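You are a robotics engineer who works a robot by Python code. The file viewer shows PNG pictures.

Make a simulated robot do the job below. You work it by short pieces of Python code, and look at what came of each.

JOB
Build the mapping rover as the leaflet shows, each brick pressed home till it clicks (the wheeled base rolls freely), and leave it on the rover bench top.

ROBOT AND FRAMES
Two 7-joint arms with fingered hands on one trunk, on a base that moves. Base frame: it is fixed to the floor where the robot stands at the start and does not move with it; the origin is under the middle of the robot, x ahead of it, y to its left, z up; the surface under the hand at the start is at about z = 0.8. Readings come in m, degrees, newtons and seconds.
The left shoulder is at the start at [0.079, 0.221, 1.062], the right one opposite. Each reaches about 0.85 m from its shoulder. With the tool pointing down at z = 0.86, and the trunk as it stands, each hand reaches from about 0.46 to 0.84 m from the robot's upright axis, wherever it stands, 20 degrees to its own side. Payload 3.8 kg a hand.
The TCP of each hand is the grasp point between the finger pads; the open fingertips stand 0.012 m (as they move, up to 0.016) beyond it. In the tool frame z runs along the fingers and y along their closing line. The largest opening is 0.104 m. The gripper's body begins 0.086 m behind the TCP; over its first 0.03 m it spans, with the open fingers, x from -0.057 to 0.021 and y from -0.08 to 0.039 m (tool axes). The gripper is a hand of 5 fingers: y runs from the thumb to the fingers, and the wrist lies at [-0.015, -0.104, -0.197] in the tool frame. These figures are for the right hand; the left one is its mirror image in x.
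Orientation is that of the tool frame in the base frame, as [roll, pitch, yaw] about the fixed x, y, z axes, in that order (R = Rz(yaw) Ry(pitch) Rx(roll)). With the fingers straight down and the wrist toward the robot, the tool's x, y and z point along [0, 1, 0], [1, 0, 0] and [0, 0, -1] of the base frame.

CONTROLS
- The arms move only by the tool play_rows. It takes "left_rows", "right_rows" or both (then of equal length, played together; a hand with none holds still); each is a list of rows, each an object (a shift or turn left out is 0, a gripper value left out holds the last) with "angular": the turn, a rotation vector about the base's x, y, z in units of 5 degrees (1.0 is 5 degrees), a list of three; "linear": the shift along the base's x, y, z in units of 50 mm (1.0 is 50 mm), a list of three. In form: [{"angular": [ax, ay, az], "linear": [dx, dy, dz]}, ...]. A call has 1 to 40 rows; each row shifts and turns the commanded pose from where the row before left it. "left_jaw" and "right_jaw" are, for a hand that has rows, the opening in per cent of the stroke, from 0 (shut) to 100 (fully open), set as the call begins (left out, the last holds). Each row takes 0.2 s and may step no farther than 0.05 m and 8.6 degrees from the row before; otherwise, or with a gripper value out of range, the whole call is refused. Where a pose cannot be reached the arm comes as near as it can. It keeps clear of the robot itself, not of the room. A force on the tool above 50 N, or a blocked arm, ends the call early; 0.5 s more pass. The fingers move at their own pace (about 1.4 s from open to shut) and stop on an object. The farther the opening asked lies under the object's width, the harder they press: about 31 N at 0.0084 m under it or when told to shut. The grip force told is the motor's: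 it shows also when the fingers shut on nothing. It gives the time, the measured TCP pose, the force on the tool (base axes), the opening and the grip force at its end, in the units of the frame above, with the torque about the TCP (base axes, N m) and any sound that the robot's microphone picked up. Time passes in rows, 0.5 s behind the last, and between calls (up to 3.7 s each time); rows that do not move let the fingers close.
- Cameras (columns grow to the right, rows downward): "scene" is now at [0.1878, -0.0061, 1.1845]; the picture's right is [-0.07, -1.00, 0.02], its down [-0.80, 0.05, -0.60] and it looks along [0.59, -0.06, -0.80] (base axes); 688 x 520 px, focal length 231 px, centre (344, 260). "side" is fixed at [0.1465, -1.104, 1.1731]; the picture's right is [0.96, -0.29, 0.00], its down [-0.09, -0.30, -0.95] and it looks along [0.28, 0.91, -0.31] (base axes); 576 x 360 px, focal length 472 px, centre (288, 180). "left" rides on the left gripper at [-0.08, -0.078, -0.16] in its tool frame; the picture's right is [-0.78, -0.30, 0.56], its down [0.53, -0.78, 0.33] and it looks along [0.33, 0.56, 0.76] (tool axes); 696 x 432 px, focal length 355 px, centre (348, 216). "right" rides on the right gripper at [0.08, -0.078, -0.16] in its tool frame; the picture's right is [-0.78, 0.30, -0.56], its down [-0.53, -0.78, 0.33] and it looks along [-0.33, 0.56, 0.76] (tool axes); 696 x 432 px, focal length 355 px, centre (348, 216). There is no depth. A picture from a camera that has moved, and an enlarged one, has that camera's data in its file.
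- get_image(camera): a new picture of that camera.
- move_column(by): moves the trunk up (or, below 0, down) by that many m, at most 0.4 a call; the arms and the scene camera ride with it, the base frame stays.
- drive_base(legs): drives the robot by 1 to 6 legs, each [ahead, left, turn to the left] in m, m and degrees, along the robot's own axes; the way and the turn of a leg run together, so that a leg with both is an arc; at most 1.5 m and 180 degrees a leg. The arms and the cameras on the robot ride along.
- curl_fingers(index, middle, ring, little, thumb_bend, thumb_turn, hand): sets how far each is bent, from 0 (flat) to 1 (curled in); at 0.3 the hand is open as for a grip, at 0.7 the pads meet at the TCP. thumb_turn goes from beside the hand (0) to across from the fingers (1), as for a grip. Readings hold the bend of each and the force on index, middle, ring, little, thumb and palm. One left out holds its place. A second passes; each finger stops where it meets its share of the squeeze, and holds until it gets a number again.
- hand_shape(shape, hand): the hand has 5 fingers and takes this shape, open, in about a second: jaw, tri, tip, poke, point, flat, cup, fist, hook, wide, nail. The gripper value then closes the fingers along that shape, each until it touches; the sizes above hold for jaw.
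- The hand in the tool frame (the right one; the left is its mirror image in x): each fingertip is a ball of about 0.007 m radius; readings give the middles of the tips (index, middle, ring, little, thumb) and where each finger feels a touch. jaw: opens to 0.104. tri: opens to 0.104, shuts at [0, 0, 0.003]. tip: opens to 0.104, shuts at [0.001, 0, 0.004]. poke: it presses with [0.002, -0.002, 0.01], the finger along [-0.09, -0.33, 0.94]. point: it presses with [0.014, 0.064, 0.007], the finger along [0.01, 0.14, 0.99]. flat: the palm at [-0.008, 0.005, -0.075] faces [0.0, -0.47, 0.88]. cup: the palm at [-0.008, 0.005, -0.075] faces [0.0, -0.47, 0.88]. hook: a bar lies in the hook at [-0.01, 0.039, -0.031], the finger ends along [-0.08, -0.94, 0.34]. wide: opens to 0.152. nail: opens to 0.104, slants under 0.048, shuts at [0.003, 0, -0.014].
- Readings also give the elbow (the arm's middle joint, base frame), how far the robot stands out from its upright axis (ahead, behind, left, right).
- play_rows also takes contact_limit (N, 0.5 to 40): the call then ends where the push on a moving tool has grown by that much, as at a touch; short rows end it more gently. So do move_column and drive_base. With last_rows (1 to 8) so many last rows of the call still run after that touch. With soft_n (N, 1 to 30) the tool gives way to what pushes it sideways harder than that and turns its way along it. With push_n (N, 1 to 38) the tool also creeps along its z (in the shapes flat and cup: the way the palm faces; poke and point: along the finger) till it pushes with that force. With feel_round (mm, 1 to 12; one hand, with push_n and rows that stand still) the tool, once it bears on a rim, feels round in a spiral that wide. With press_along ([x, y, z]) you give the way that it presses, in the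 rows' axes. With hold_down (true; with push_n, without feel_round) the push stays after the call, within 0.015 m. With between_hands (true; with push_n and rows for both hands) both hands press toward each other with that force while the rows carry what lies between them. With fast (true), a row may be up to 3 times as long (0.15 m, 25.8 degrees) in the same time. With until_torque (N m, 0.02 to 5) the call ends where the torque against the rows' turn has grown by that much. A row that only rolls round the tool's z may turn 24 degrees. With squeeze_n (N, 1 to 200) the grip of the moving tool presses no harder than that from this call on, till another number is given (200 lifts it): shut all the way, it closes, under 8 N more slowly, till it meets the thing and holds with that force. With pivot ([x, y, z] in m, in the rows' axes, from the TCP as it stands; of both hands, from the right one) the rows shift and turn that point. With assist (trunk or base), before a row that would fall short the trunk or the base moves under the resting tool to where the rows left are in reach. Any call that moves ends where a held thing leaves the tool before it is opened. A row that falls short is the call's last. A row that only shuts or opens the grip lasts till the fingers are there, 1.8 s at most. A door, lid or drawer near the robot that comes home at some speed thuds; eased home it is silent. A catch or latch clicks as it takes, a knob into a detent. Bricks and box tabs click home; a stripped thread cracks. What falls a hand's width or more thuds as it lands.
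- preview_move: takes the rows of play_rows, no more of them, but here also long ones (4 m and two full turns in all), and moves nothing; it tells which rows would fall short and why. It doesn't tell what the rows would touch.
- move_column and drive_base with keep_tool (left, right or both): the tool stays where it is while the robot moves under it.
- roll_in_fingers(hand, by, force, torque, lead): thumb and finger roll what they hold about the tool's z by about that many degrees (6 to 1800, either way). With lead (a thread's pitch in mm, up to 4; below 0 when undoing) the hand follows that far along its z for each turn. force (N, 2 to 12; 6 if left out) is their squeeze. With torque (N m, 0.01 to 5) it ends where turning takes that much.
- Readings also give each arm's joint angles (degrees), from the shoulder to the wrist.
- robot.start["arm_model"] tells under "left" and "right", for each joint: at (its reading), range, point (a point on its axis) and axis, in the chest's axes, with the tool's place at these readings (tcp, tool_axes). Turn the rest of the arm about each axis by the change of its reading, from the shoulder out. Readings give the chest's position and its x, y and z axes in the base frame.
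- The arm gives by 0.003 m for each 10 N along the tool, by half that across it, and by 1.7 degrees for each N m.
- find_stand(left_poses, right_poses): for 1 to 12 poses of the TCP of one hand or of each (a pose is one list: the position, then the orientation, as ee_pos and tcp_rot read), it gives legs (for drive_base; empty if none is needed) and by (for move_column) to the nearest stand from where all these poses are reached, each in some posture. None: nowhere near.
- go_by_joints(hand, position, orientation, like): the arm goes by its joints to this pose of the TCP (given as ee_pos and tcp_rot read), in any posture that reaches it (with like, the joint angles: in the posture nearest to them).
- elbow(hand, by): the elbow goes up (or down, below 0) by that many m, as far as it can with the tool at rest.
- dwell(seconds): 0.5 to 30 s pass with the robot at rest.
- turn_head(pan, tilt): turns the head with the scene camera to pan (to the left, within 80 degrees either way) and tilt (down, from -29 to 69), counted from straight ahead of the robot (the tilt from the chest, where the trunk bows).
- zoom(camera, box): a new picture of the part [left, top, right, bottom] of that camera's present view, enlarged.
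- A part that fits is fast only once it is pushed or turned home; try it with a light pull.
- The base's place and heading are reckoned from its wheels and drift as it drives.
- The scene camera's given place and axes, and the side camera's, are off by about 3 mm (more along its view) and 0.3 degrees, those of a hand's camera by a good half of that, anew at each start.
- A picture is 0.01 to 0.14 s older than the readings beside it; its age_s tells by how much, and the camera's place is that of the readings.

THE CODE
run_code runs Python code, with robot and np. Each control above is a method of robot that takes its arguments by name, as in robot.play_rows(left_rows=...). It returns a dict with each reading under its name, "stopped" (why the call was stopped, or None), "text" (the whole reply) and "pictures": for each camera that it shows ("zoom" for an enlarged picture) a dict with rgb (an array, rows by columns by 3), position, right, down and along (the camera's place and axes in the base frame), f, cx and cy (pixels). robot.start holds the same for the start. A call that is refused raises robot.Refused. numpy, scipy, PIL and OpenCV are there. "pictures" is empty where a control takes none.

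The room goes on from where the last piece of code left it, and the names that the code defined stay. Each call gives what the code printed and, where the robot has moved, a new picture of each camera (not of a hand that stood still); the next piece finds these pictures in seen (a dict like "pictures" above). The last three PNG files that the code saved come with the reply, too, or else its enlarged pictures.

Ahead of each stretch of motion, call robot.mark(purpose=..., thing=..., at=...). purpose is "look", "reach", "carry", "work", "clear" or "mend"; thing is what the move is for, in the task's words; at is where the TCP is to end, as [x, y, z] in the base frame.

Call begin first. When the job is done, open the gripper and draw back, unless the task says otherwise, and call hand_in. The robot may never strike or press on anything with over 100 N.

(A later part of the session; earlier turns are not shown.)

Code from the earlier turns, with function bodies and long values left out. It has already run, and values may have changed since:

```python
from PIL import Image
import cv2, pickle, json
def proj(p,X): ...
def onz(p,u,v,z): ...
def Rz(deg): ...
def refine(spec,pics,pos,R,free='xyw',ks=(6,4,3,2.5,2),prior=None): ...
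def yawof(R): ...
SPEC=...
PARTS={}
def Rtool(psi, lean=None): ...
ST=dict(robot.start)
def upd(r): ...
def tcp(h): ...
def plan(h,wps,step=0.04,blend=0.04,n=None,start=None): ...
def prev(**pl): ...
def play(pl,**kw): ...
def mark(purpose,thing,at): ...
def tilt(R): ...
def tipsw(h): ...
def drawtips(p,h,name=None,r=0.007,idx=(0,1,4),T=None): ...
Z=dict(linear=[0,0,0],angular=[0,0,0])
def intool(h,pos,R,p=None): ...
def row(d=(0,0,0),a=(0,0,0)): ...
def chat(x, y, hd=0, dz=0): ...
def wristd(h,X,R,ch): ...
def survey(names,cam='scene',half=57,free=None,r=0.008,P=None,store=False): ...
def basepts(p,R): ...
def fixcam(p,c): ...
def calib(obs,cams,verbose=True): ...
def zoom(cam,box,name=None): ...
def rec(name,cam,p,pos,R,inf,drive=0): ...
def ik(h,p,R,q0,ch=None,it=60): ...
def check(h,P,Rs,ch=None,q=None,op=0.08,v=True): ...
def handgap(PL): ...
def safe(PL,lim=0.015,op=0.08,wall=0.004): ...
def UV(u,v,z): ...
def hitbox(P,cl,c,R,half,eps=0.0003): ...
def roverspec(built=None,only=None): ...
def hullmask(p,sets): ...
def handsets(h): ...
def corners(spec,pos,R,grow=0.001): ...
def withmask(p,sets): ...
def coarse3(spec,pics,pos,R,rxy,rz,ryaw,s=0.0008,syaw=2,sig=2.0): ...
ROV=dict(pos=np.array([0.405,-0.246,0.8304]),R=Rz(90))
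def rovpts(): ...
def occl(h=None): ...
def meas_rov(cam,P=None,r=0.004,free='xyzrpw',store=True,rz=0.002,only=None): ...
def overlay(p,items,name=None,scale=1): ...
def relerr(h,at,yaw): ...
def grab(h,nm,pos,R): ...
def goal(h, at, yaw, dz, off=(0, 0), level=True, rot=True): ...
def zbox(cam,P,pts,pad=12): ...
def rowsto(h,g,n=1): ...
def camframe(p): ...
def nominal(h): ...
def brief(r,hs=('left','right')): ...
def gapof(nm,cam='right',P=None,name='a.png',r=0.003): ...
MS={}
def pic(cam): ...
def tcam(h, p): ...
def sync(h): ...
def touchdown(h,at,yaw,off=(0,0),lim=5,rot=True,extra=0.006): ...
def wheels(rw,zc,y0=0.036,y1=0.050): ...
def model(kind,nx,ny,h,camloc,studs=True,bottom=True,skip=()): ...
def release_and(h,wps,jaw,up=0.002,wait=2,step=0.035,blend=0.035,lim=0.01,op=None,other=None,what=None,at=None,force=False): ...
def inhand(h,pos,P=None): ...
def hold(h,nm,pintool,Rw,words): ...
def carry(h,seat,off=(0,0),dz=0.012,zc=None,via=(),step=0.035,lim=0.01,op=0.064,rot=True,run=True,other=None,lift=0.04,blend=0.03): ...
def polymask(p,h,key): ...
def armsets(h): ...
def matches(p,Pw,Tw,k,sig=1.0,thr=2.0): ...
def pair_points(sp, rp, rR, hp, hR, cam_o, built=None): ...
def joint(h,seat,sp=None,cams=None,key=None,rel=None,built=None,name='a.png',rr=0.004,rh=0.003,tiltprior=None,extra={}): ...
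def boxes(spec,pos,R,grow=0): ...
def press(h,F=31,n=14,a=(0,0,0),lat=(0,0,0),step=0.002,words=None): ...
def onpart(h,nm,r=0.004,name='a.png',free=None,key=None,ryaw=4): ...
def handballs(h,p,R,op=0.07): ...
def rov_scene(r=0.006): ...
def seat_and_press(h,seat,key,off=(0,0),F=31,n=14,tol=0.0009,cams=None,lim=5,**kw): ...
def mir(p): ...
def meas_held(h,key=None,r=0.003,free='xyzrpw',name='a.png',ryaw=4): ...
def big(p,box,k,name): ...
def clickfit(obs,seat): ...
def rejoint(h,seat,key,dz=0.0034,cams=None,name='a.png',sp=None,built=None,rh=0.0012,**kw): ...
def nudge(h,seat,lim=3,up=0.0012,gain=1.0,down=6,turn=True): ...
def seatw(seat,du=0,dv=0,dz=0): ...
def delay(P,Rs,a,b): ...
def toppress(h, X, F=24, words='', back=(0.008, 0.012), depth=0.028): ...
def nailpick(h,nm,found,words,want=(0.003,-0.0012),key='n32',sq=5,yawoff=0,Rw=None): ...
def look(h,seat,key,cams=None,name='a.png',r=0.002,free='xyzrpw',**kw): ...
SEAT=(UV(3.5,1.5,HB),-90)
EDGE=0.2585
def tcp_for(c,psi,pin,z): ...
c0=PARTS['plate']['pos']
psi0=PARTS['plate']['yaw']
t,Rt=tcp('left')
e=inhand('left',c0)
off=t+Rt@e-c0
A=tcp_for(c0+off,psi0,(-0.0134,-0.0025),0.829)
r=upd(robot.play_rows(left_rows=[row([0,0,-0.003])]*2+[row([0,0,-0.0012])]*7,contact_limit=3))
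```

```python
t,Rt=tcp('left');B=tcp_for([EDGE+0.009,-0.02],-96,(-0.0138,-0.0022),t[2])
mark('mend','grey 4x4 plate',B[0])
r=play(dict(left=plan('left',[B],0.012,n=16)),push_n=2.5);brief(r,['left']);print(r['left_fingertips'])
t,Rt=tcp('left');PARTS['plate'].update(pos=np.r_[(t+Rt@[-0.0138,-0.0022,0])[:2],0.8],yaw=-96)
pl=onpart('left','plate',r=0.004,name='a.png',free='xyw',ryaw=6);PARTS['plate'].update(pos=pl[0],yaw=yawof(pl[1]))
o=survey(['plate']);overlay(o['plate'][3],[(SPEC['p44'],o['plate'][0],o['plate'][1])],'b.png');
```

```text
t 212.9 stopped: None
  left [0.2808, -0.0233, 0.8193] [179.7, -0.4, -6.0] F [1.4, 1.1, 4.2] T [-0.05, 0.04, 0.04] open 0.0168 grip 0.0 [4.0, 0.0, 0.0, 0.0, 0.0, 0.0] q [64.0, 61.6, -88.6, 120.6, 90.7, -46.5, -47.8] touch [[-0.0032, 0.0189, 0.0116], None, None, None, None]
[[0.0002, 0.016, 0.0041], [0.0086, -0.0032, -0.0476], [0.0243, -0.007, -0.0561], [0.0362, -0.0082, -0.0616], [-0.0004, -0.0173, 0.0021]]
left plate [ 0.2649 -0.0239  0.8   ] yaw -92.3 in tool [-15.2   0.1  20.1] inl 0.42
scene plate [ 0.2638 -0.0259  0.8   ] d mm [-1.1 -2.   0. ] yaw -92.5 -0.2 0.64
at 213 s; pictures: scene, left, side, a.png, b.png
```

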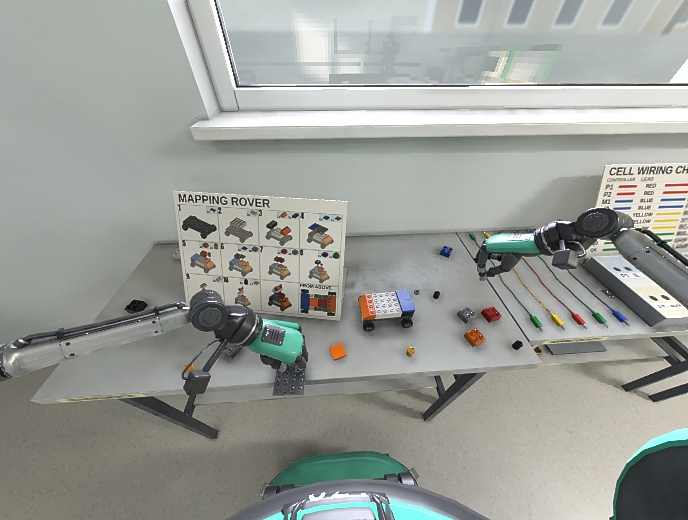

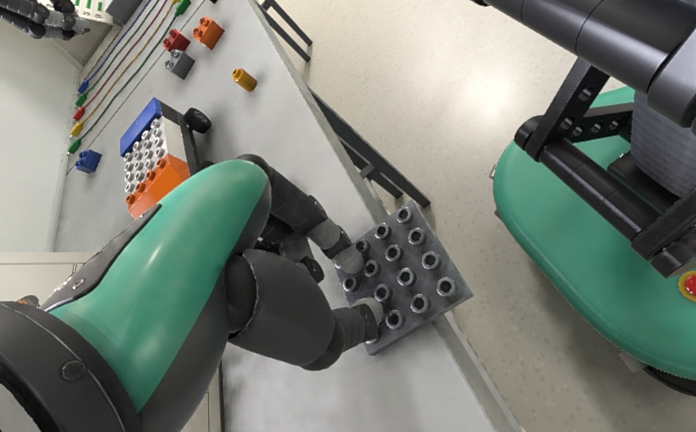

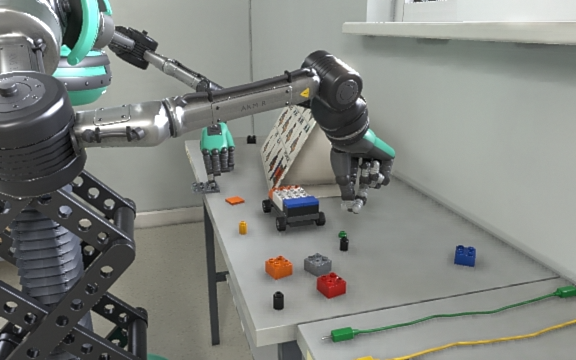

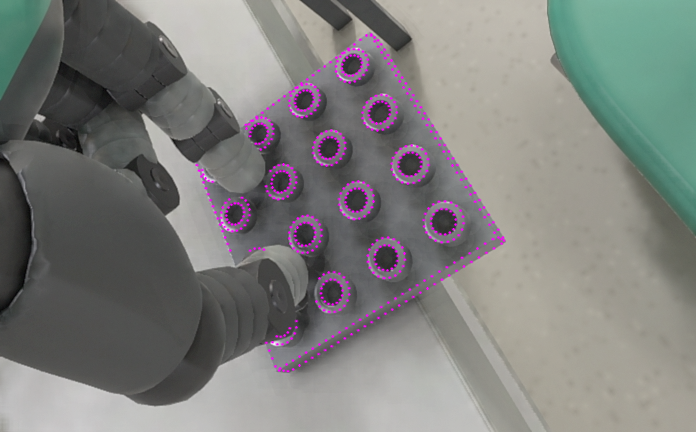

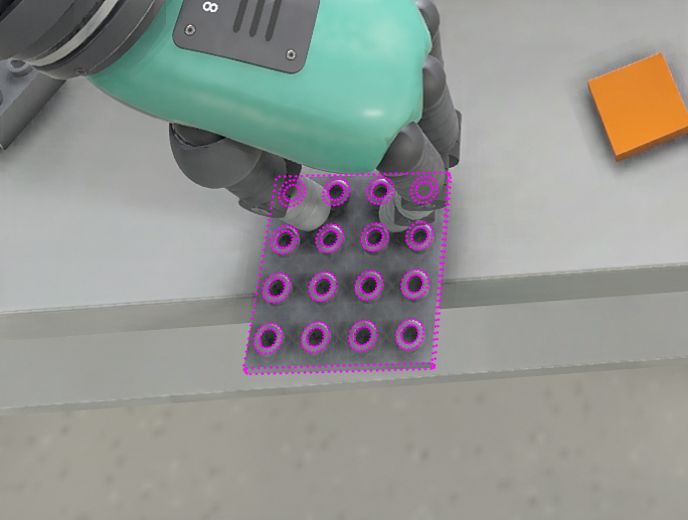

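```python
P=pic('left');zz=zbox('left',P,corners(SPEC['p44'],pl[0],pl[1]),14)
for u,v in[(412,302),(490,432),(247,0),(290,83)]: print('edge in left',onz(zz,u,v,0.8))
t,Rt=tcp('left');c=pl[0].copy();c[2]=t[2];D=Rz(-4.5);dd=c+D@(t-c)-t;print(dd)
mark('mend','grey 4x4 plate',t+dd+[0,0,0.016])
r=upd(robot.play_rows(left_rows=[row(dd/2,[0,0,-2.25])]*2+[Z,row([0,0,0.003]),row([0,0,0.005]),row([0,0,0.006]),row([0,0,0.004])]));brief(r,['left'])
PARTS['plate']['yaw']=-96.5
pl=onpart('left','plate',r=0.003,name='a.png',free='xyw',ryaw=4);PARTS['plate'].update(pos=pl[0],yaw=yawof(pl[1]))
o=survey(['plate']);overlay(o['plate'][3],[(SPEC['p44'],o['plate'][0],o['plate'][1])],'b.png');
```

```text
edge in left [0.259  0.0059 0.8   ]
edge in left [0.2585 0.0379 0.8   ]
edge in left [ 0.2562 -0.1026  0.8   ]
edge in left [ 0.2578 -0.0666  0.8   ]
[ 0.     -0.0012  0.    ]
t 214.8 stopped: None
  left [0.2795, -0.0237, 0.8361] [179.8, -0.1, -10.4] F [-0.5, -0.8, 0.1] T [-0.02, 0.01, 0.01] open 0.0161 grip 0.0 [0.0, 0.0, 0.0, 0.0, 0.0, 0.0] q [65.5, 61.1, -86.9, 120.7, 94.5, -50.8, -51.8] touch None
left plate [ 0.2641 -0.025   0.8   ] yaw -98.0 in tool [-15.    1.6  36.2] inl 0.62
scene plate [ 0.2637 -0.0269  0.8   ] d mm [-0.4 -1.9  0. ] yaw -98.2 -0.2 0.73
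at 215 s; pictures: scene, left, side, a.png, b.png
```

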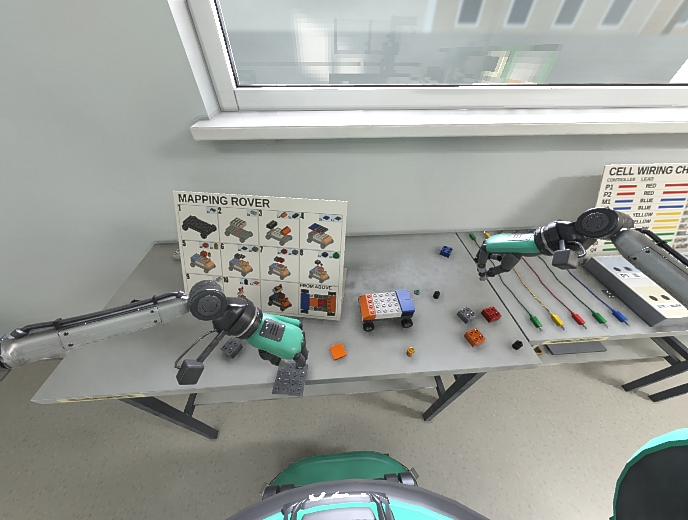

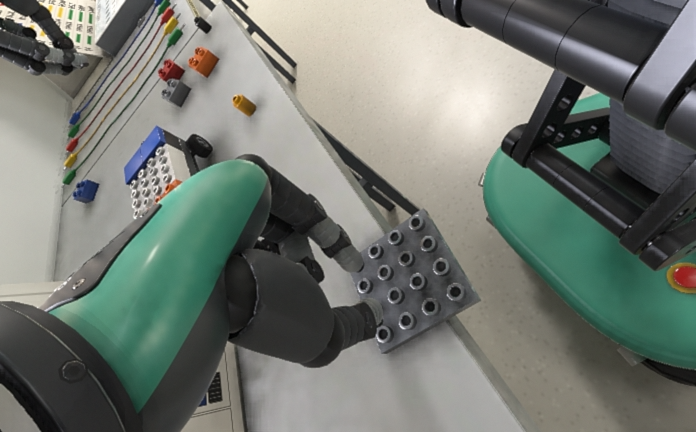

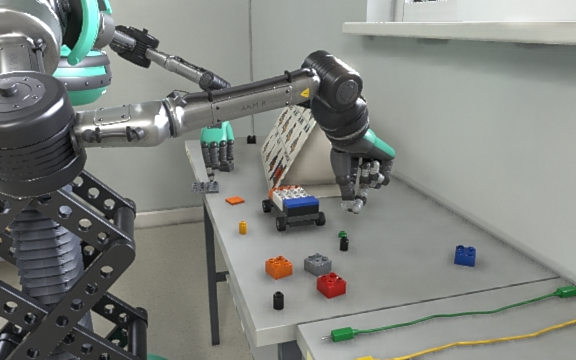

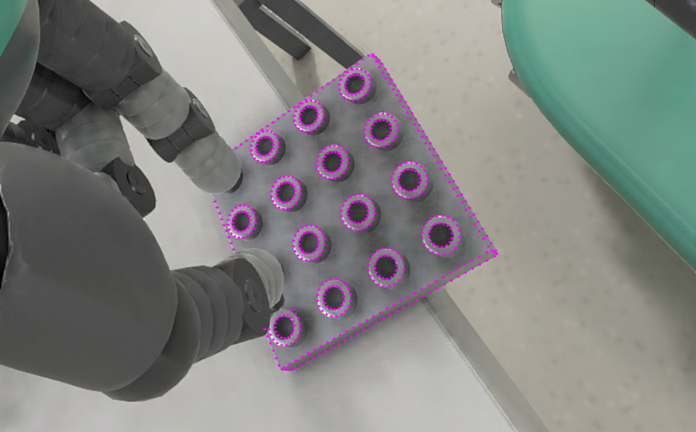

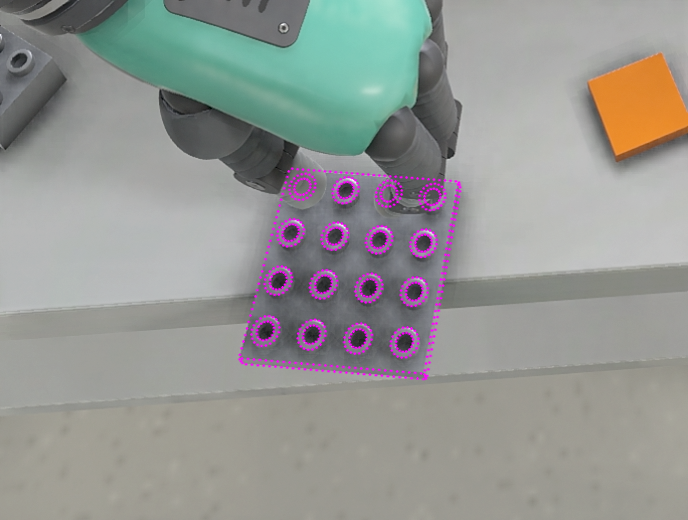

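```python
print({k:(np.mean(list(v.values()),0)*1000).round(1) for k,v in MS.items()})
G=tcp_for(PARTS['plate']['pos'],-98.1,(0.0225,-0.002),0.824)
mark('reach','grey 4x4 plate',G[0]-[0,0,0.017])
r=upd(robot.hand_shape(shape='tri',hand='left'));brief(r,['left'])
r=play(dict(left=plan('left',[(G[0]+[0.004,0,0.009],G[1]),G],0.012,0.01)),left_jaw=73,squeeze_n=200);brief(r,['left']);print(r['left_fingertips'])
pl=onpart('left','plate',r=0.003,name='a.png',free='xyw',ryaw=2,key=64)
z=zoom('scene',[250,330,336,395+0],'b.png');z=zoom('side',[160,150,256,210],'c.png')
```

```text
{('right', 'tri'): array([  80.5,  -74.6, -161.8]), ('left', 'tri'): array([ -80.5,  -78.5, -163.3]), ('left', 'nail'): array([ -80.5,  -78.5, -163.3]), ('left', 'tip'): array([ -80.5,  -78.5, -163.3])}
t 215.7 stopped: None
  left [0.2795, -0.0238, 0.8359] [179.8, -0.1, -10.4] F [-0.4, -0.3, -0.2] T [0.01, 0.03, -0.02] open 0.0954 grip 0.0 [0.0, 0.0, 0.0, 0.1, 0.1, 0.0] q [65.4, 61.1, -86.9, 120.7, 94.5, -50.8, -51.8] touch None
t 217.3 stopped: None
  left [0.2423, -0.0243, 0.8222] [179.9, -0.3, -8.2] F [-0.3, 0.5, 0.1] T [-0.01, -0.01, 0.01] open 0.0759 grip 0.1 [0.0, 0.1, 0.0, 0.2, 0.0, 0.1] q [62.1, 65.0, -89.1, 127.5, 86.6, -46.2, -45.3] touch None
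[[-0.0083, 0.0452, 0.0037], [0.0087, 0.0457, 0.0048], [0.0243, -0.007, -0.0561], [0.0362, -0.0082, -0.0616], [0.0005, -0.0458, 0.003]]
left plate [ 0.2648 -0.0249  0.8   ] yaw -98.3 in tool [22.5 -4.3 24.4] inl 0.4
at 217 s; pictures: scene, left, side, a.png, b.png, c.png
```

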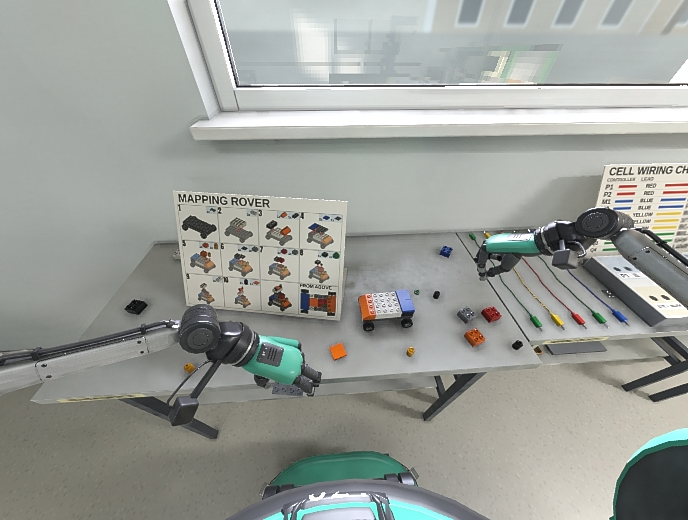

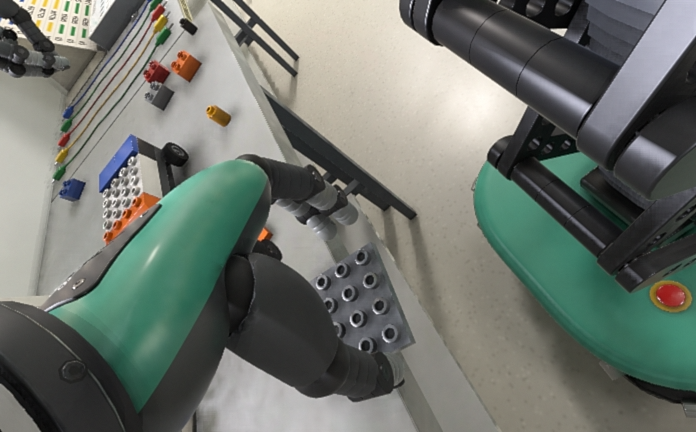

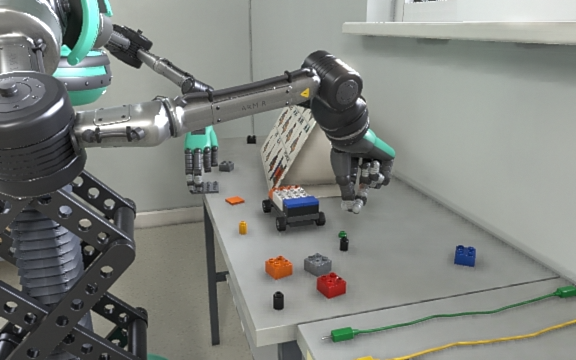

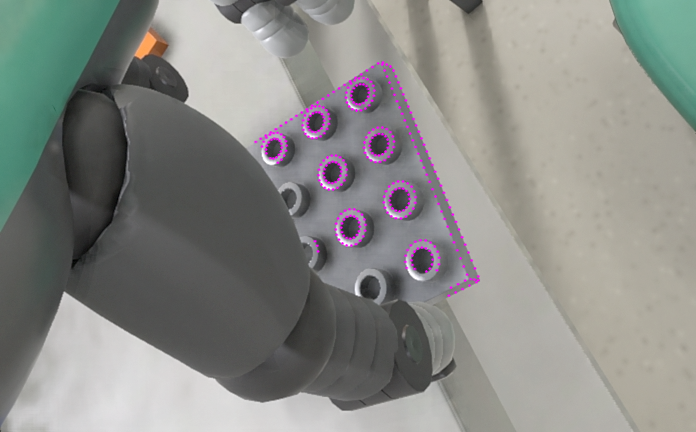

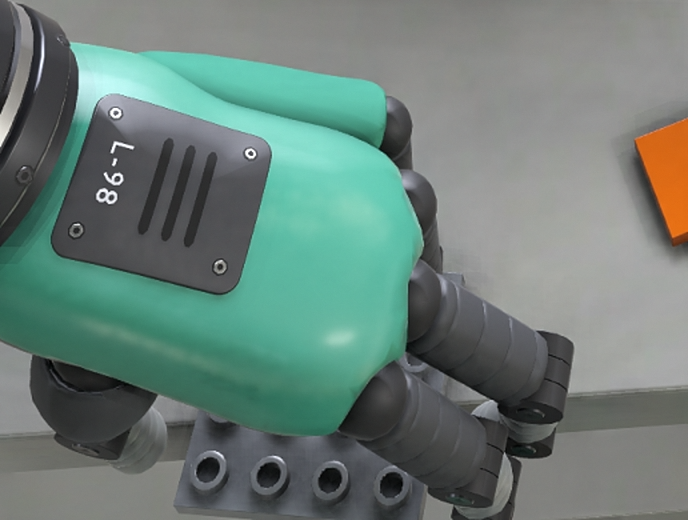

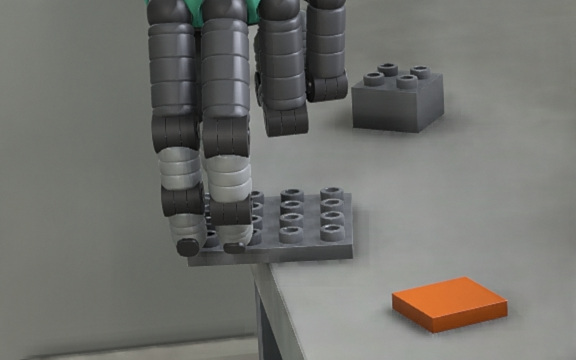

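```python
zs=zoom('side',[160,150,256,210]);zs['mask']=hullmask(zs,handsets('left'))
p_,R_,inf=refine(SPEC['p44'],[zs],PARTS['plate']['pos'],Rz(-98.2),'xz',ks=(10,8,5,3));print(p_,inf['inl'])
im=overlay(zs,[(SPEC['p44'],p_,R_)]);T=tipsw('left');print(T[[0,1,4]],proj(zs,T[[0,1,4]]))
zs['rgb']=im;im=drawtips(zs,'left');Image.fromarray(cv2.resize(im[140:300,130:386],None,fx=4,fy=4,interpolation=cv2.INTER_CUBIC)).save('a.png')
big(zoom('side',[160,150,256,210]),[130,140,386,300],4,'b.png')
```

```text
[ 0.263  -0.025   0.7991] 0.17
[[ 0.2277 -0.0679  0.8185]
 [ 0.2444 -0.0708  0.8175]
 [ 0.2493  0.021   0.8191]] [[182.2928 233.4427]
 [227.9183 234.1675]
 [213.8367 158.6985]]
at 217 s; pictures: a.png, b.png
```

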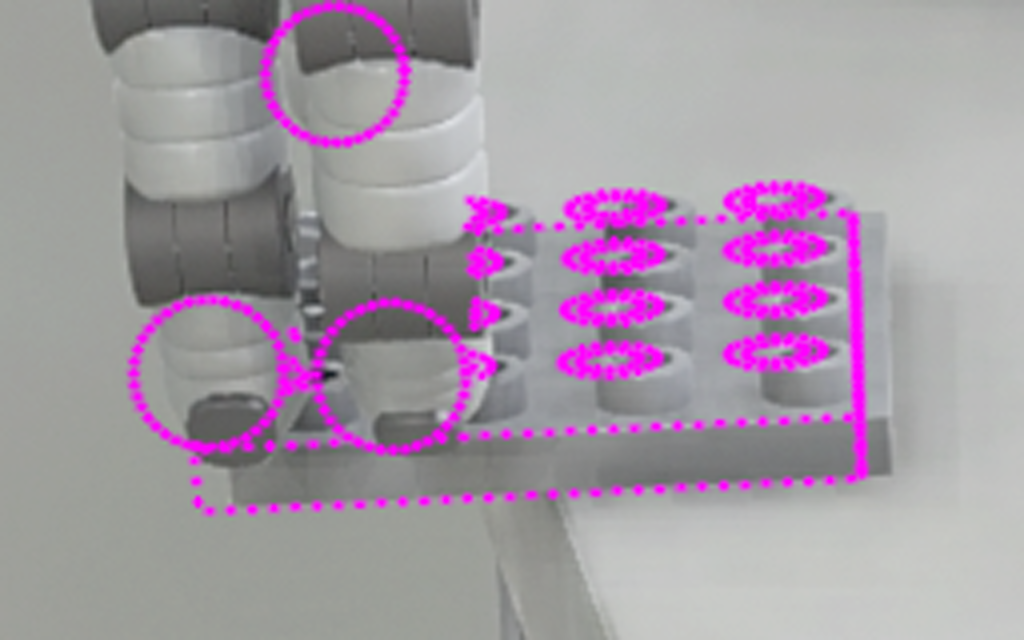

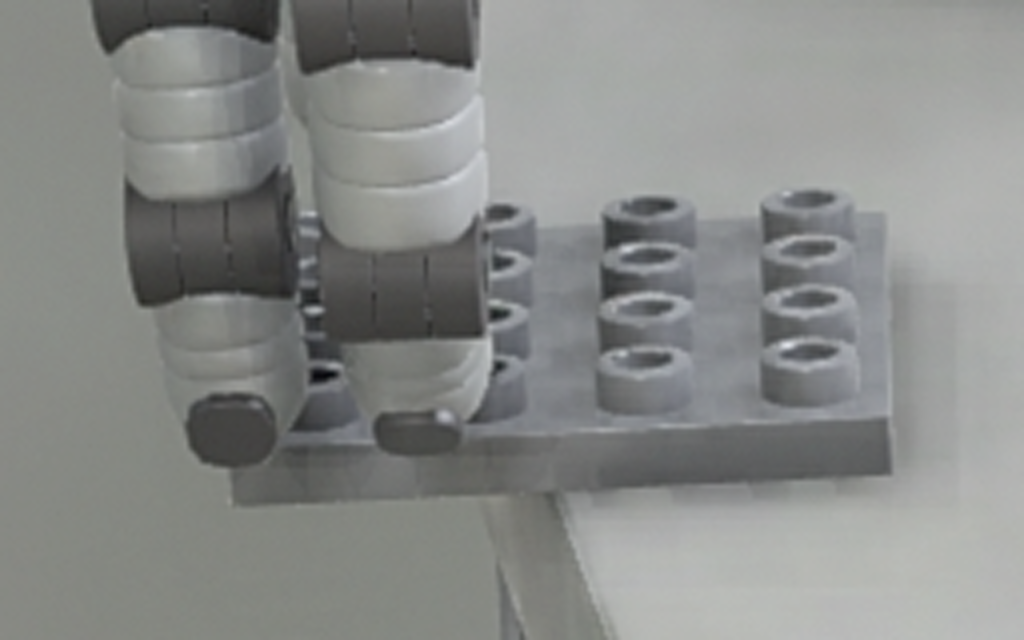

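```python
t,Rt=tcp('left');d=Rt@np.array([0.0014,-0.0015,0])
mark('reach','grey 4x4 plate',t+d-[0,0,0.016])
r=upd(robot.play_rows(left_rows=[row(d+[0,0,-0.003]),row([0,0,-0.004]),row([0,0,-0.004]),row([0,0,-0.002]),row([0,0,-0.0015]),row([0,0,-0.0015])],contact_limit=2));brief(r,['left'])
pl=onpart('left','plate',r=0.003,name='a.png',free='xyw',ryaw=2,key=64)
big(zoom('side',[160,160,256,220]),[130,110,386,270],4,'b.png')
```

```text
t 218.8 stopped: None
  left [0.2427, -0.0236, 0.8088] [179.8, -0.3, -8.2] F [-0.8, -0.1, 0.6] T [0.01, 0.05, 0.0] open 0.0758 grip 0.2 [0.1, 0.0, 0.0, 0.1, 0.0, 0.1] q [60.7, 64.3, -89.7, 125.6, 86.1, -45.0, -47.0] touch None
left plate [ 0.264  -0.0249  0.8   ] yaw -98.2 in tool [21.4 -3.4  8.1] inl 0.38
at 219 s; pictures: scene, left, side, a.png, b.png
```

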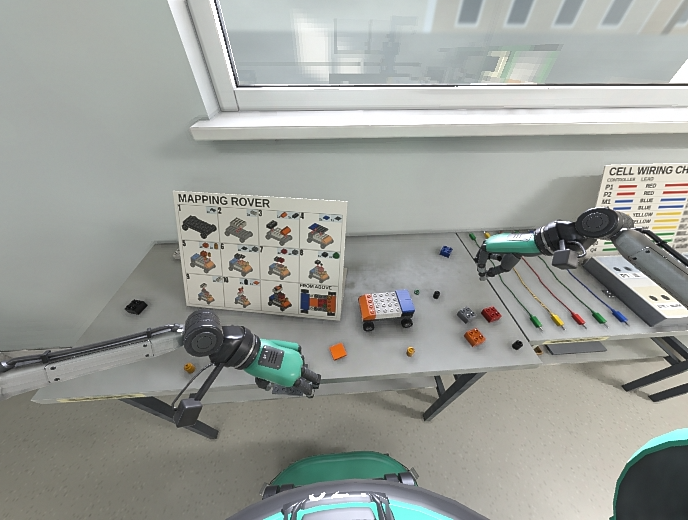

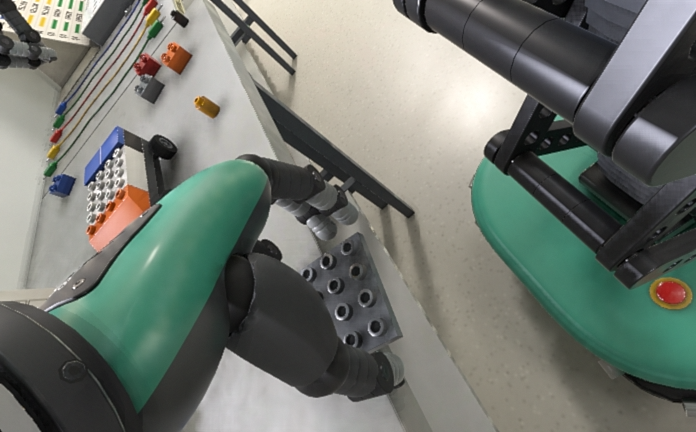

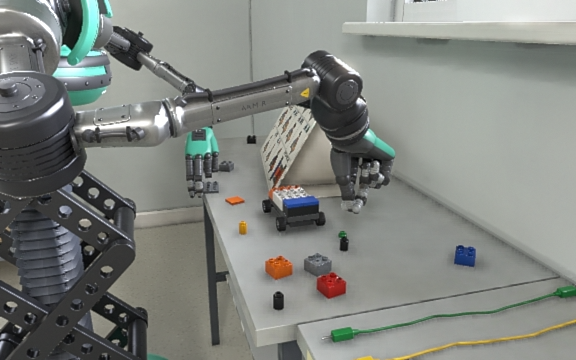

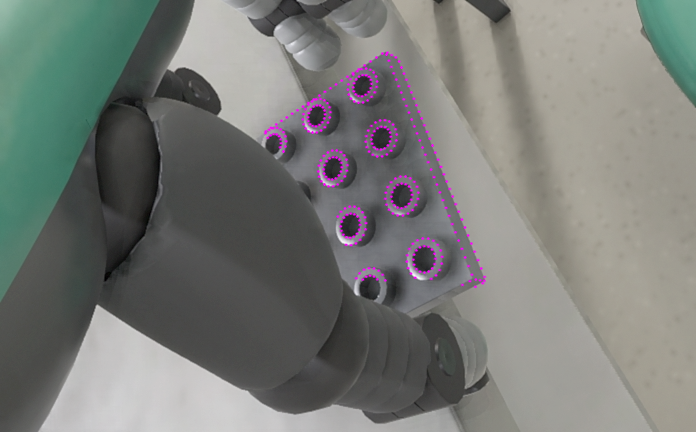

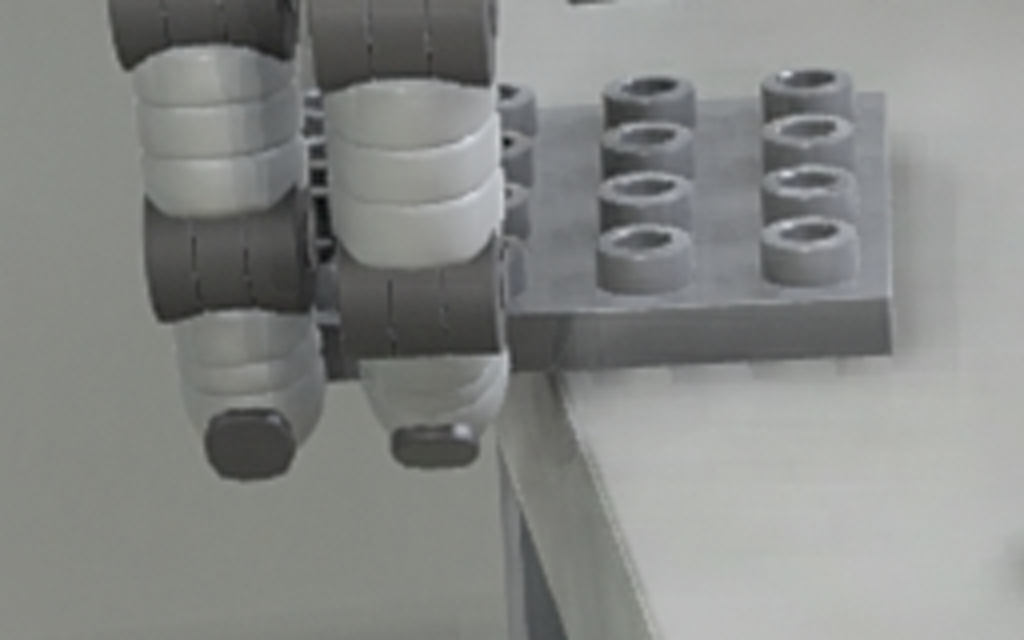

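```python
t,Rt=tcp('left');d=Rt@np.array([0.0009,-0.0008,0.0006])
mark('reach','grey 4x4 plate',t+d)
r=upd(robot.play_rows(left_rows=[row(d),Z],left_jaw=66,contact_limit=2));brief(r,['left'])
r=upd(robot.play_rows(left_rows=[Z]*3,left_jaw=0,squeeze_n=20));brief(r,['left']);print(r['left_fingertips'])
hold('left','plate',[0.0205,-0.002,0.0075],Rz(-98.2),'grey 4x4 plate');meas_held('left',64)
big(zoom('side',[160,160,256,220]),[130,110,386,270],4,'b.png')
```

```text
t 219.8 stopped: None
  left [0.2443, -0.0218, 0.8066] [179.9, -0.3, -8.2] F [-0.3, 0.1, 0.8] T [-0.03, -0.02, 0.01] open 0.0693 grip 0.1 [0.0, 0.0, 0.0, 0.1, 0.1, 0.0] q [60.6, 64.3, -89.6, 125.3, 86.4, -45.1, -47.4] touch None
t 221.1 stopped: None
  left [0.2442, -0.0219, 0.8066] [179.9, -0.3, -8.2] F [1.0, -0.3, 0.9] T [0.01, 0.03, 0.0] open 0.057 grip 20.0 [9.1, 10.0, 0.1, 0.0, 19.0, 0.1] q [60.6, 64.3, -89.6, 125.3, 86.4, -45.0, -47.3] touch [[-0.0088, 0.0308, 0.0039], [0.0077, 0.0295, 0.0042], None, None, [-0.0008, -0.0331, 0.0028]]
  + left_mean force : [-0.06, 0.07, -0.13]
[[-0.0095, 0.0346, 0.0043], [0.0083, 0.0356, 0.0042], [0.0249, -0.0071, -0.0601], [0.0362, -0.0081, -0.0664], [-0.0004, -0.0378, 0.0031]]
held [ 0.2653 -0.0252  0.8001] yaw -97.36 tilt [-0.07  0.28] in tool [21.1 -1.7  7.4] inl 0.42 sd [0.13 0.21 0.31 0.22 0.28 0.11]
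at 221 s; pictures: scene, left, side, a.png, b.png
```

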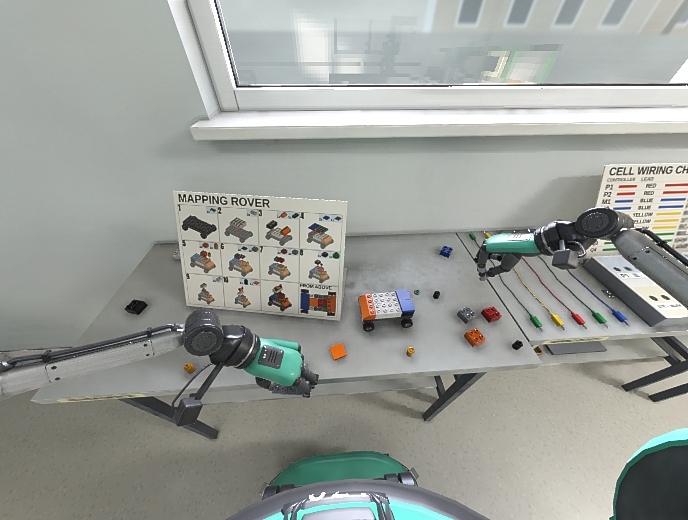

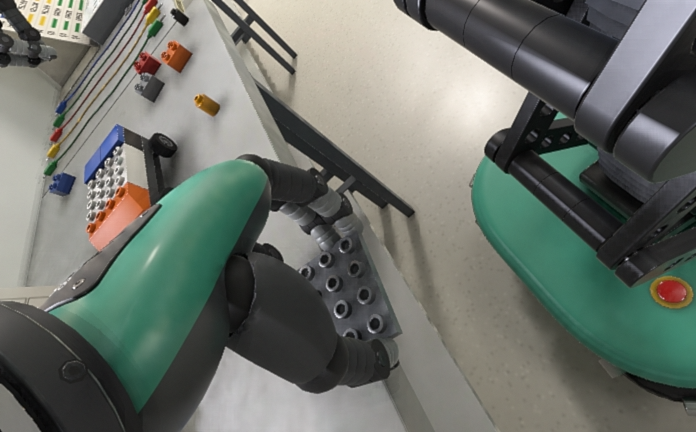

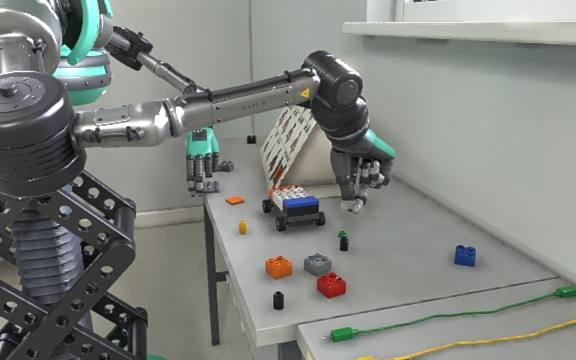

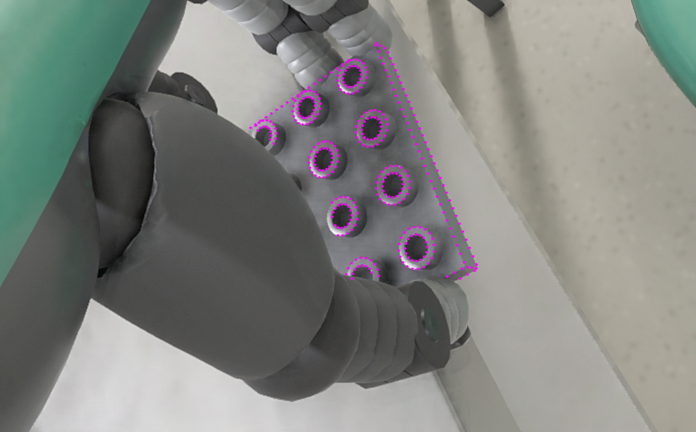

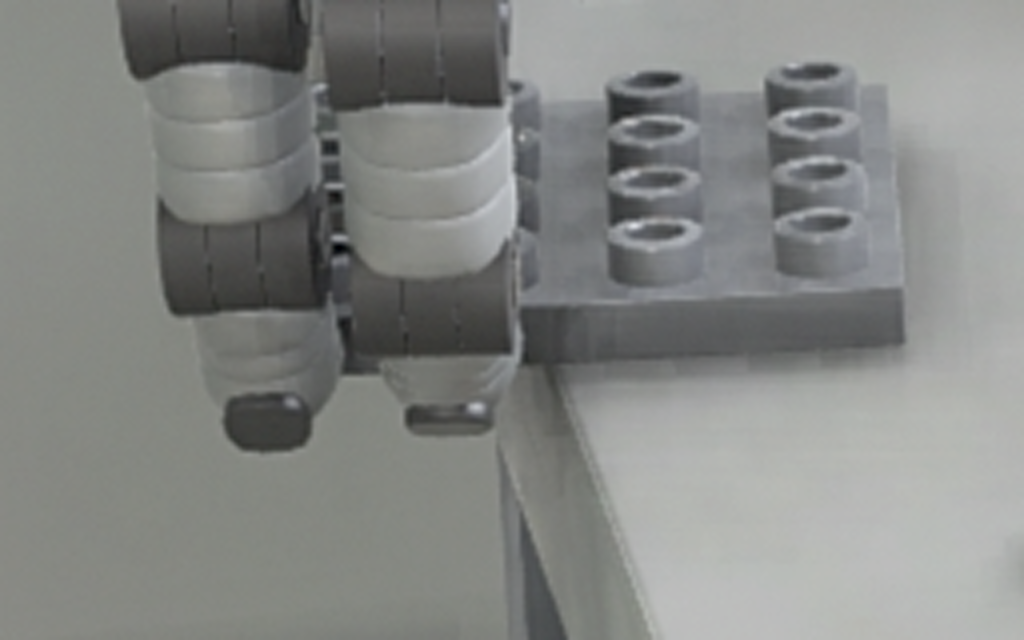

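```python
r=carry('left',SEAT,off=(0.0006,0),dz=0.013,zc=0.89,via=[([0.315,-0.10,0.882],Rtool(-55))],step=0.025,lift=0.03,op=0.06)
if r and not r['stopped']: d,tr=look('left',SEAT,64)
```

```text
left rows 31 leaf (0.05, 1, 19) wall (0.283, 5) sill 0.29 ikerr 0.0002 q [ 63.  -3. -80.  85.  20. -92.  81.]
hand gap 0.079
['every row is in reach']
SAFE
t 227.7 stopped: None
  left [0.4128, -0.2787, 0.8716] [180.0, 0.1, 90.9] F [0.1, 0.3, -0.3] T [-0.04, 0.0, 0.0] open 0.0535 grip 19.9 [8.8, 11.0, 0.0, 0.1, 19.6, 0.0] q [69.3, -2.3, -86.2, 84.5, 26.8, -89.3, 86.0] touch [[-0.0088, 0.0291, 0.0038], [0.0089, 0.0294, 0.0039], None, None, [0.001, -0.0332, 0.0024]]
alone: inl 0.39 [0.56 0.25]
part - seat (u,v,z mm) [-1.48 -0.42 12.71] turn [ 0.33  0.19 -0.71] sd [0.05 0.04 0.05 0.07 0.07 0.05] {('left', 'rover'): 676, ('left', 'part'): 611, ('scene', 'rover'): 366, ('scene', 'part'): 154, ('side', 'rover'): 409, ('side', 'part'): 366}
   rover in left [ 0.4087 -0.2539  0.8316] 92.24 [0.27 0.2 ]
   rover in scene [ 0.4119 -0.2585  0.8293] 92.09 [-0.01  0.03]
   rover in side [ 0.4138 -0.2517  0.8286] 91.84 [-0.01  0.02]
   in tool [22.  -2.4  7.4]
at 228 s; pictures: scene, left, side, a.png
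```

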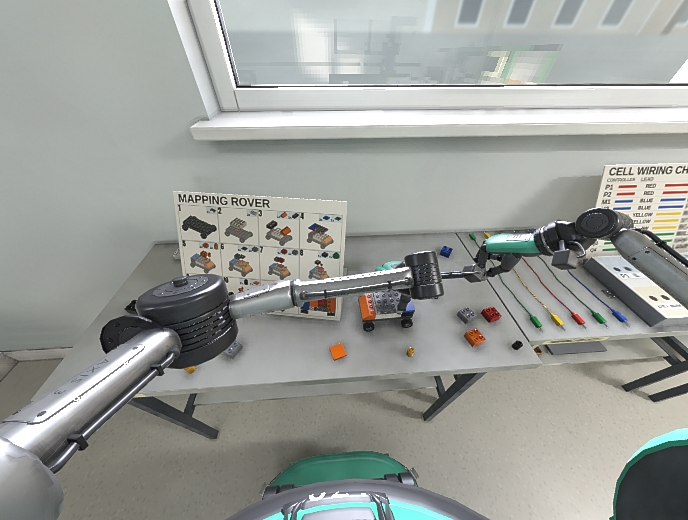

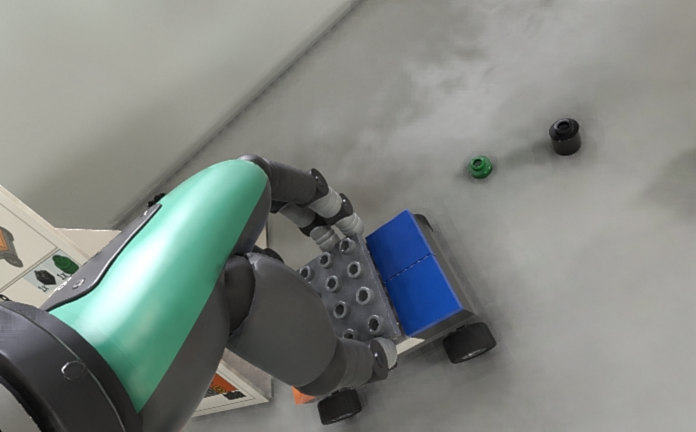

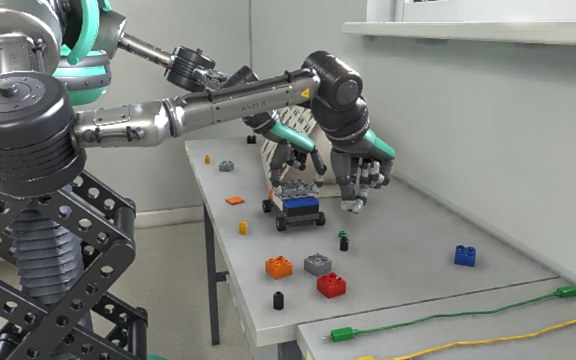

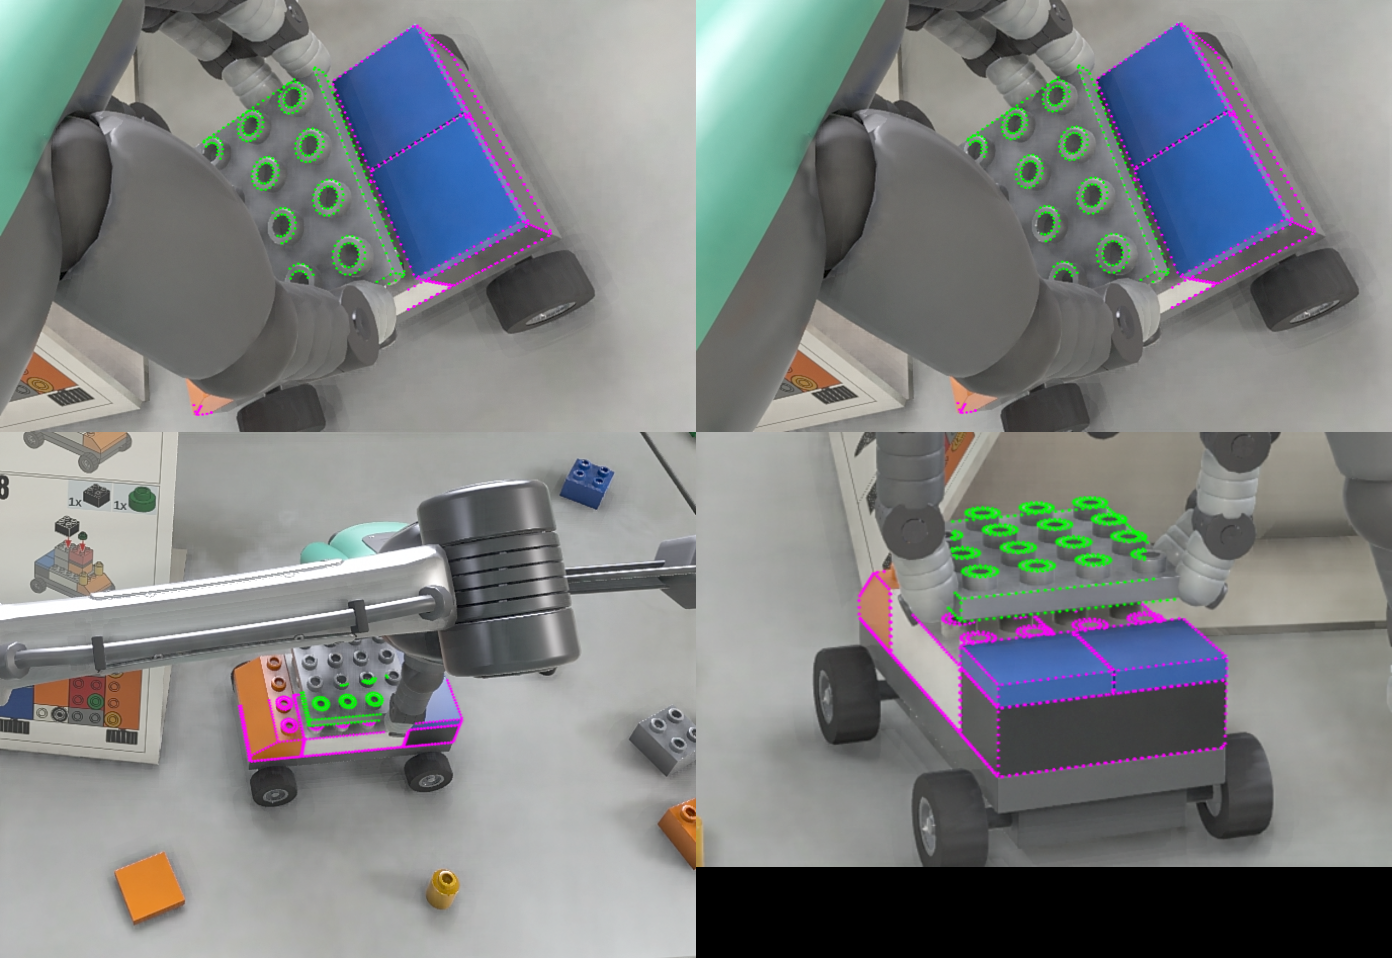

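```python
ROV['R']=Rz(yawof(ROV['R']))
g=goal('left',*SEAT,0.0085,(0.0005,0));mark('work','grey 4x4 plate',goal('left',*SEAT,0.003)[0])
r=upd(robot.play_rows(left_rows=rowsto('left',g,2)+[Z],squeeze_n=7,contact_limit=4));brief(r,['left']);print(r['left_fingertips'])
d,tr=look('left',SEAT,64)
```

```text
t 228.9 stopped: None
  left [0.4125, -0.2769, 0.8675] [179.5, -0.3, 91.7] F [0.2, 0.2, -0.4] T [-0.03, 0.02, -0.03] open 0.059 grip 6.9 [3.5, 4.4, 0.0, 0.1, 8.0, 0.0] q [68.8, -2.4, -86.7, 84.4, 25.9, -89.8, 86.8] touch [[-0.0095, 0.0309, 0.0037], [0.0096, 0.0306, 0.0036], None, None, [0.0005, -0.0343, 0.0032]]
[[-0.0095, 0.0346, 0.0043], [0.0092, 0.0355, 0.0045], [0.0247, -0.0035, -0.0646], [0.0373, -0.0057, -0.07], [0.0002, -0.0393, 0.0038]]
alone: inl 0.4 [-0.58  0.86]
part - seat (u,v,z mm) [0.31 1.08 7.86] turn [-0.74  0.98 -0.1 ] sd [0.04 0.04 0.05 0.07 0.07 0.05] {('left', 'rover'): 684, ('left', 'part'): 638, ('scene', 'rover'): 298, ('scene', 'part'): 131, ('side', 'rover'): 383, ('side', 'part'): 380}
   rover in left [ 0.4104 -0.2556  0.8323] 92.15 [0.2  0.18]
   rover in scene [ 0.4116 -0.2584  0.8298] 92.13 [-0.02 -0.03]
   rover in side [ 0.4136 -0.2524  0.8289] 91.82 [0.01 0.02]
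   in tool [21.1 -2.6  7.7]
at 229 s; pictures: scene, left, side, a.png
```

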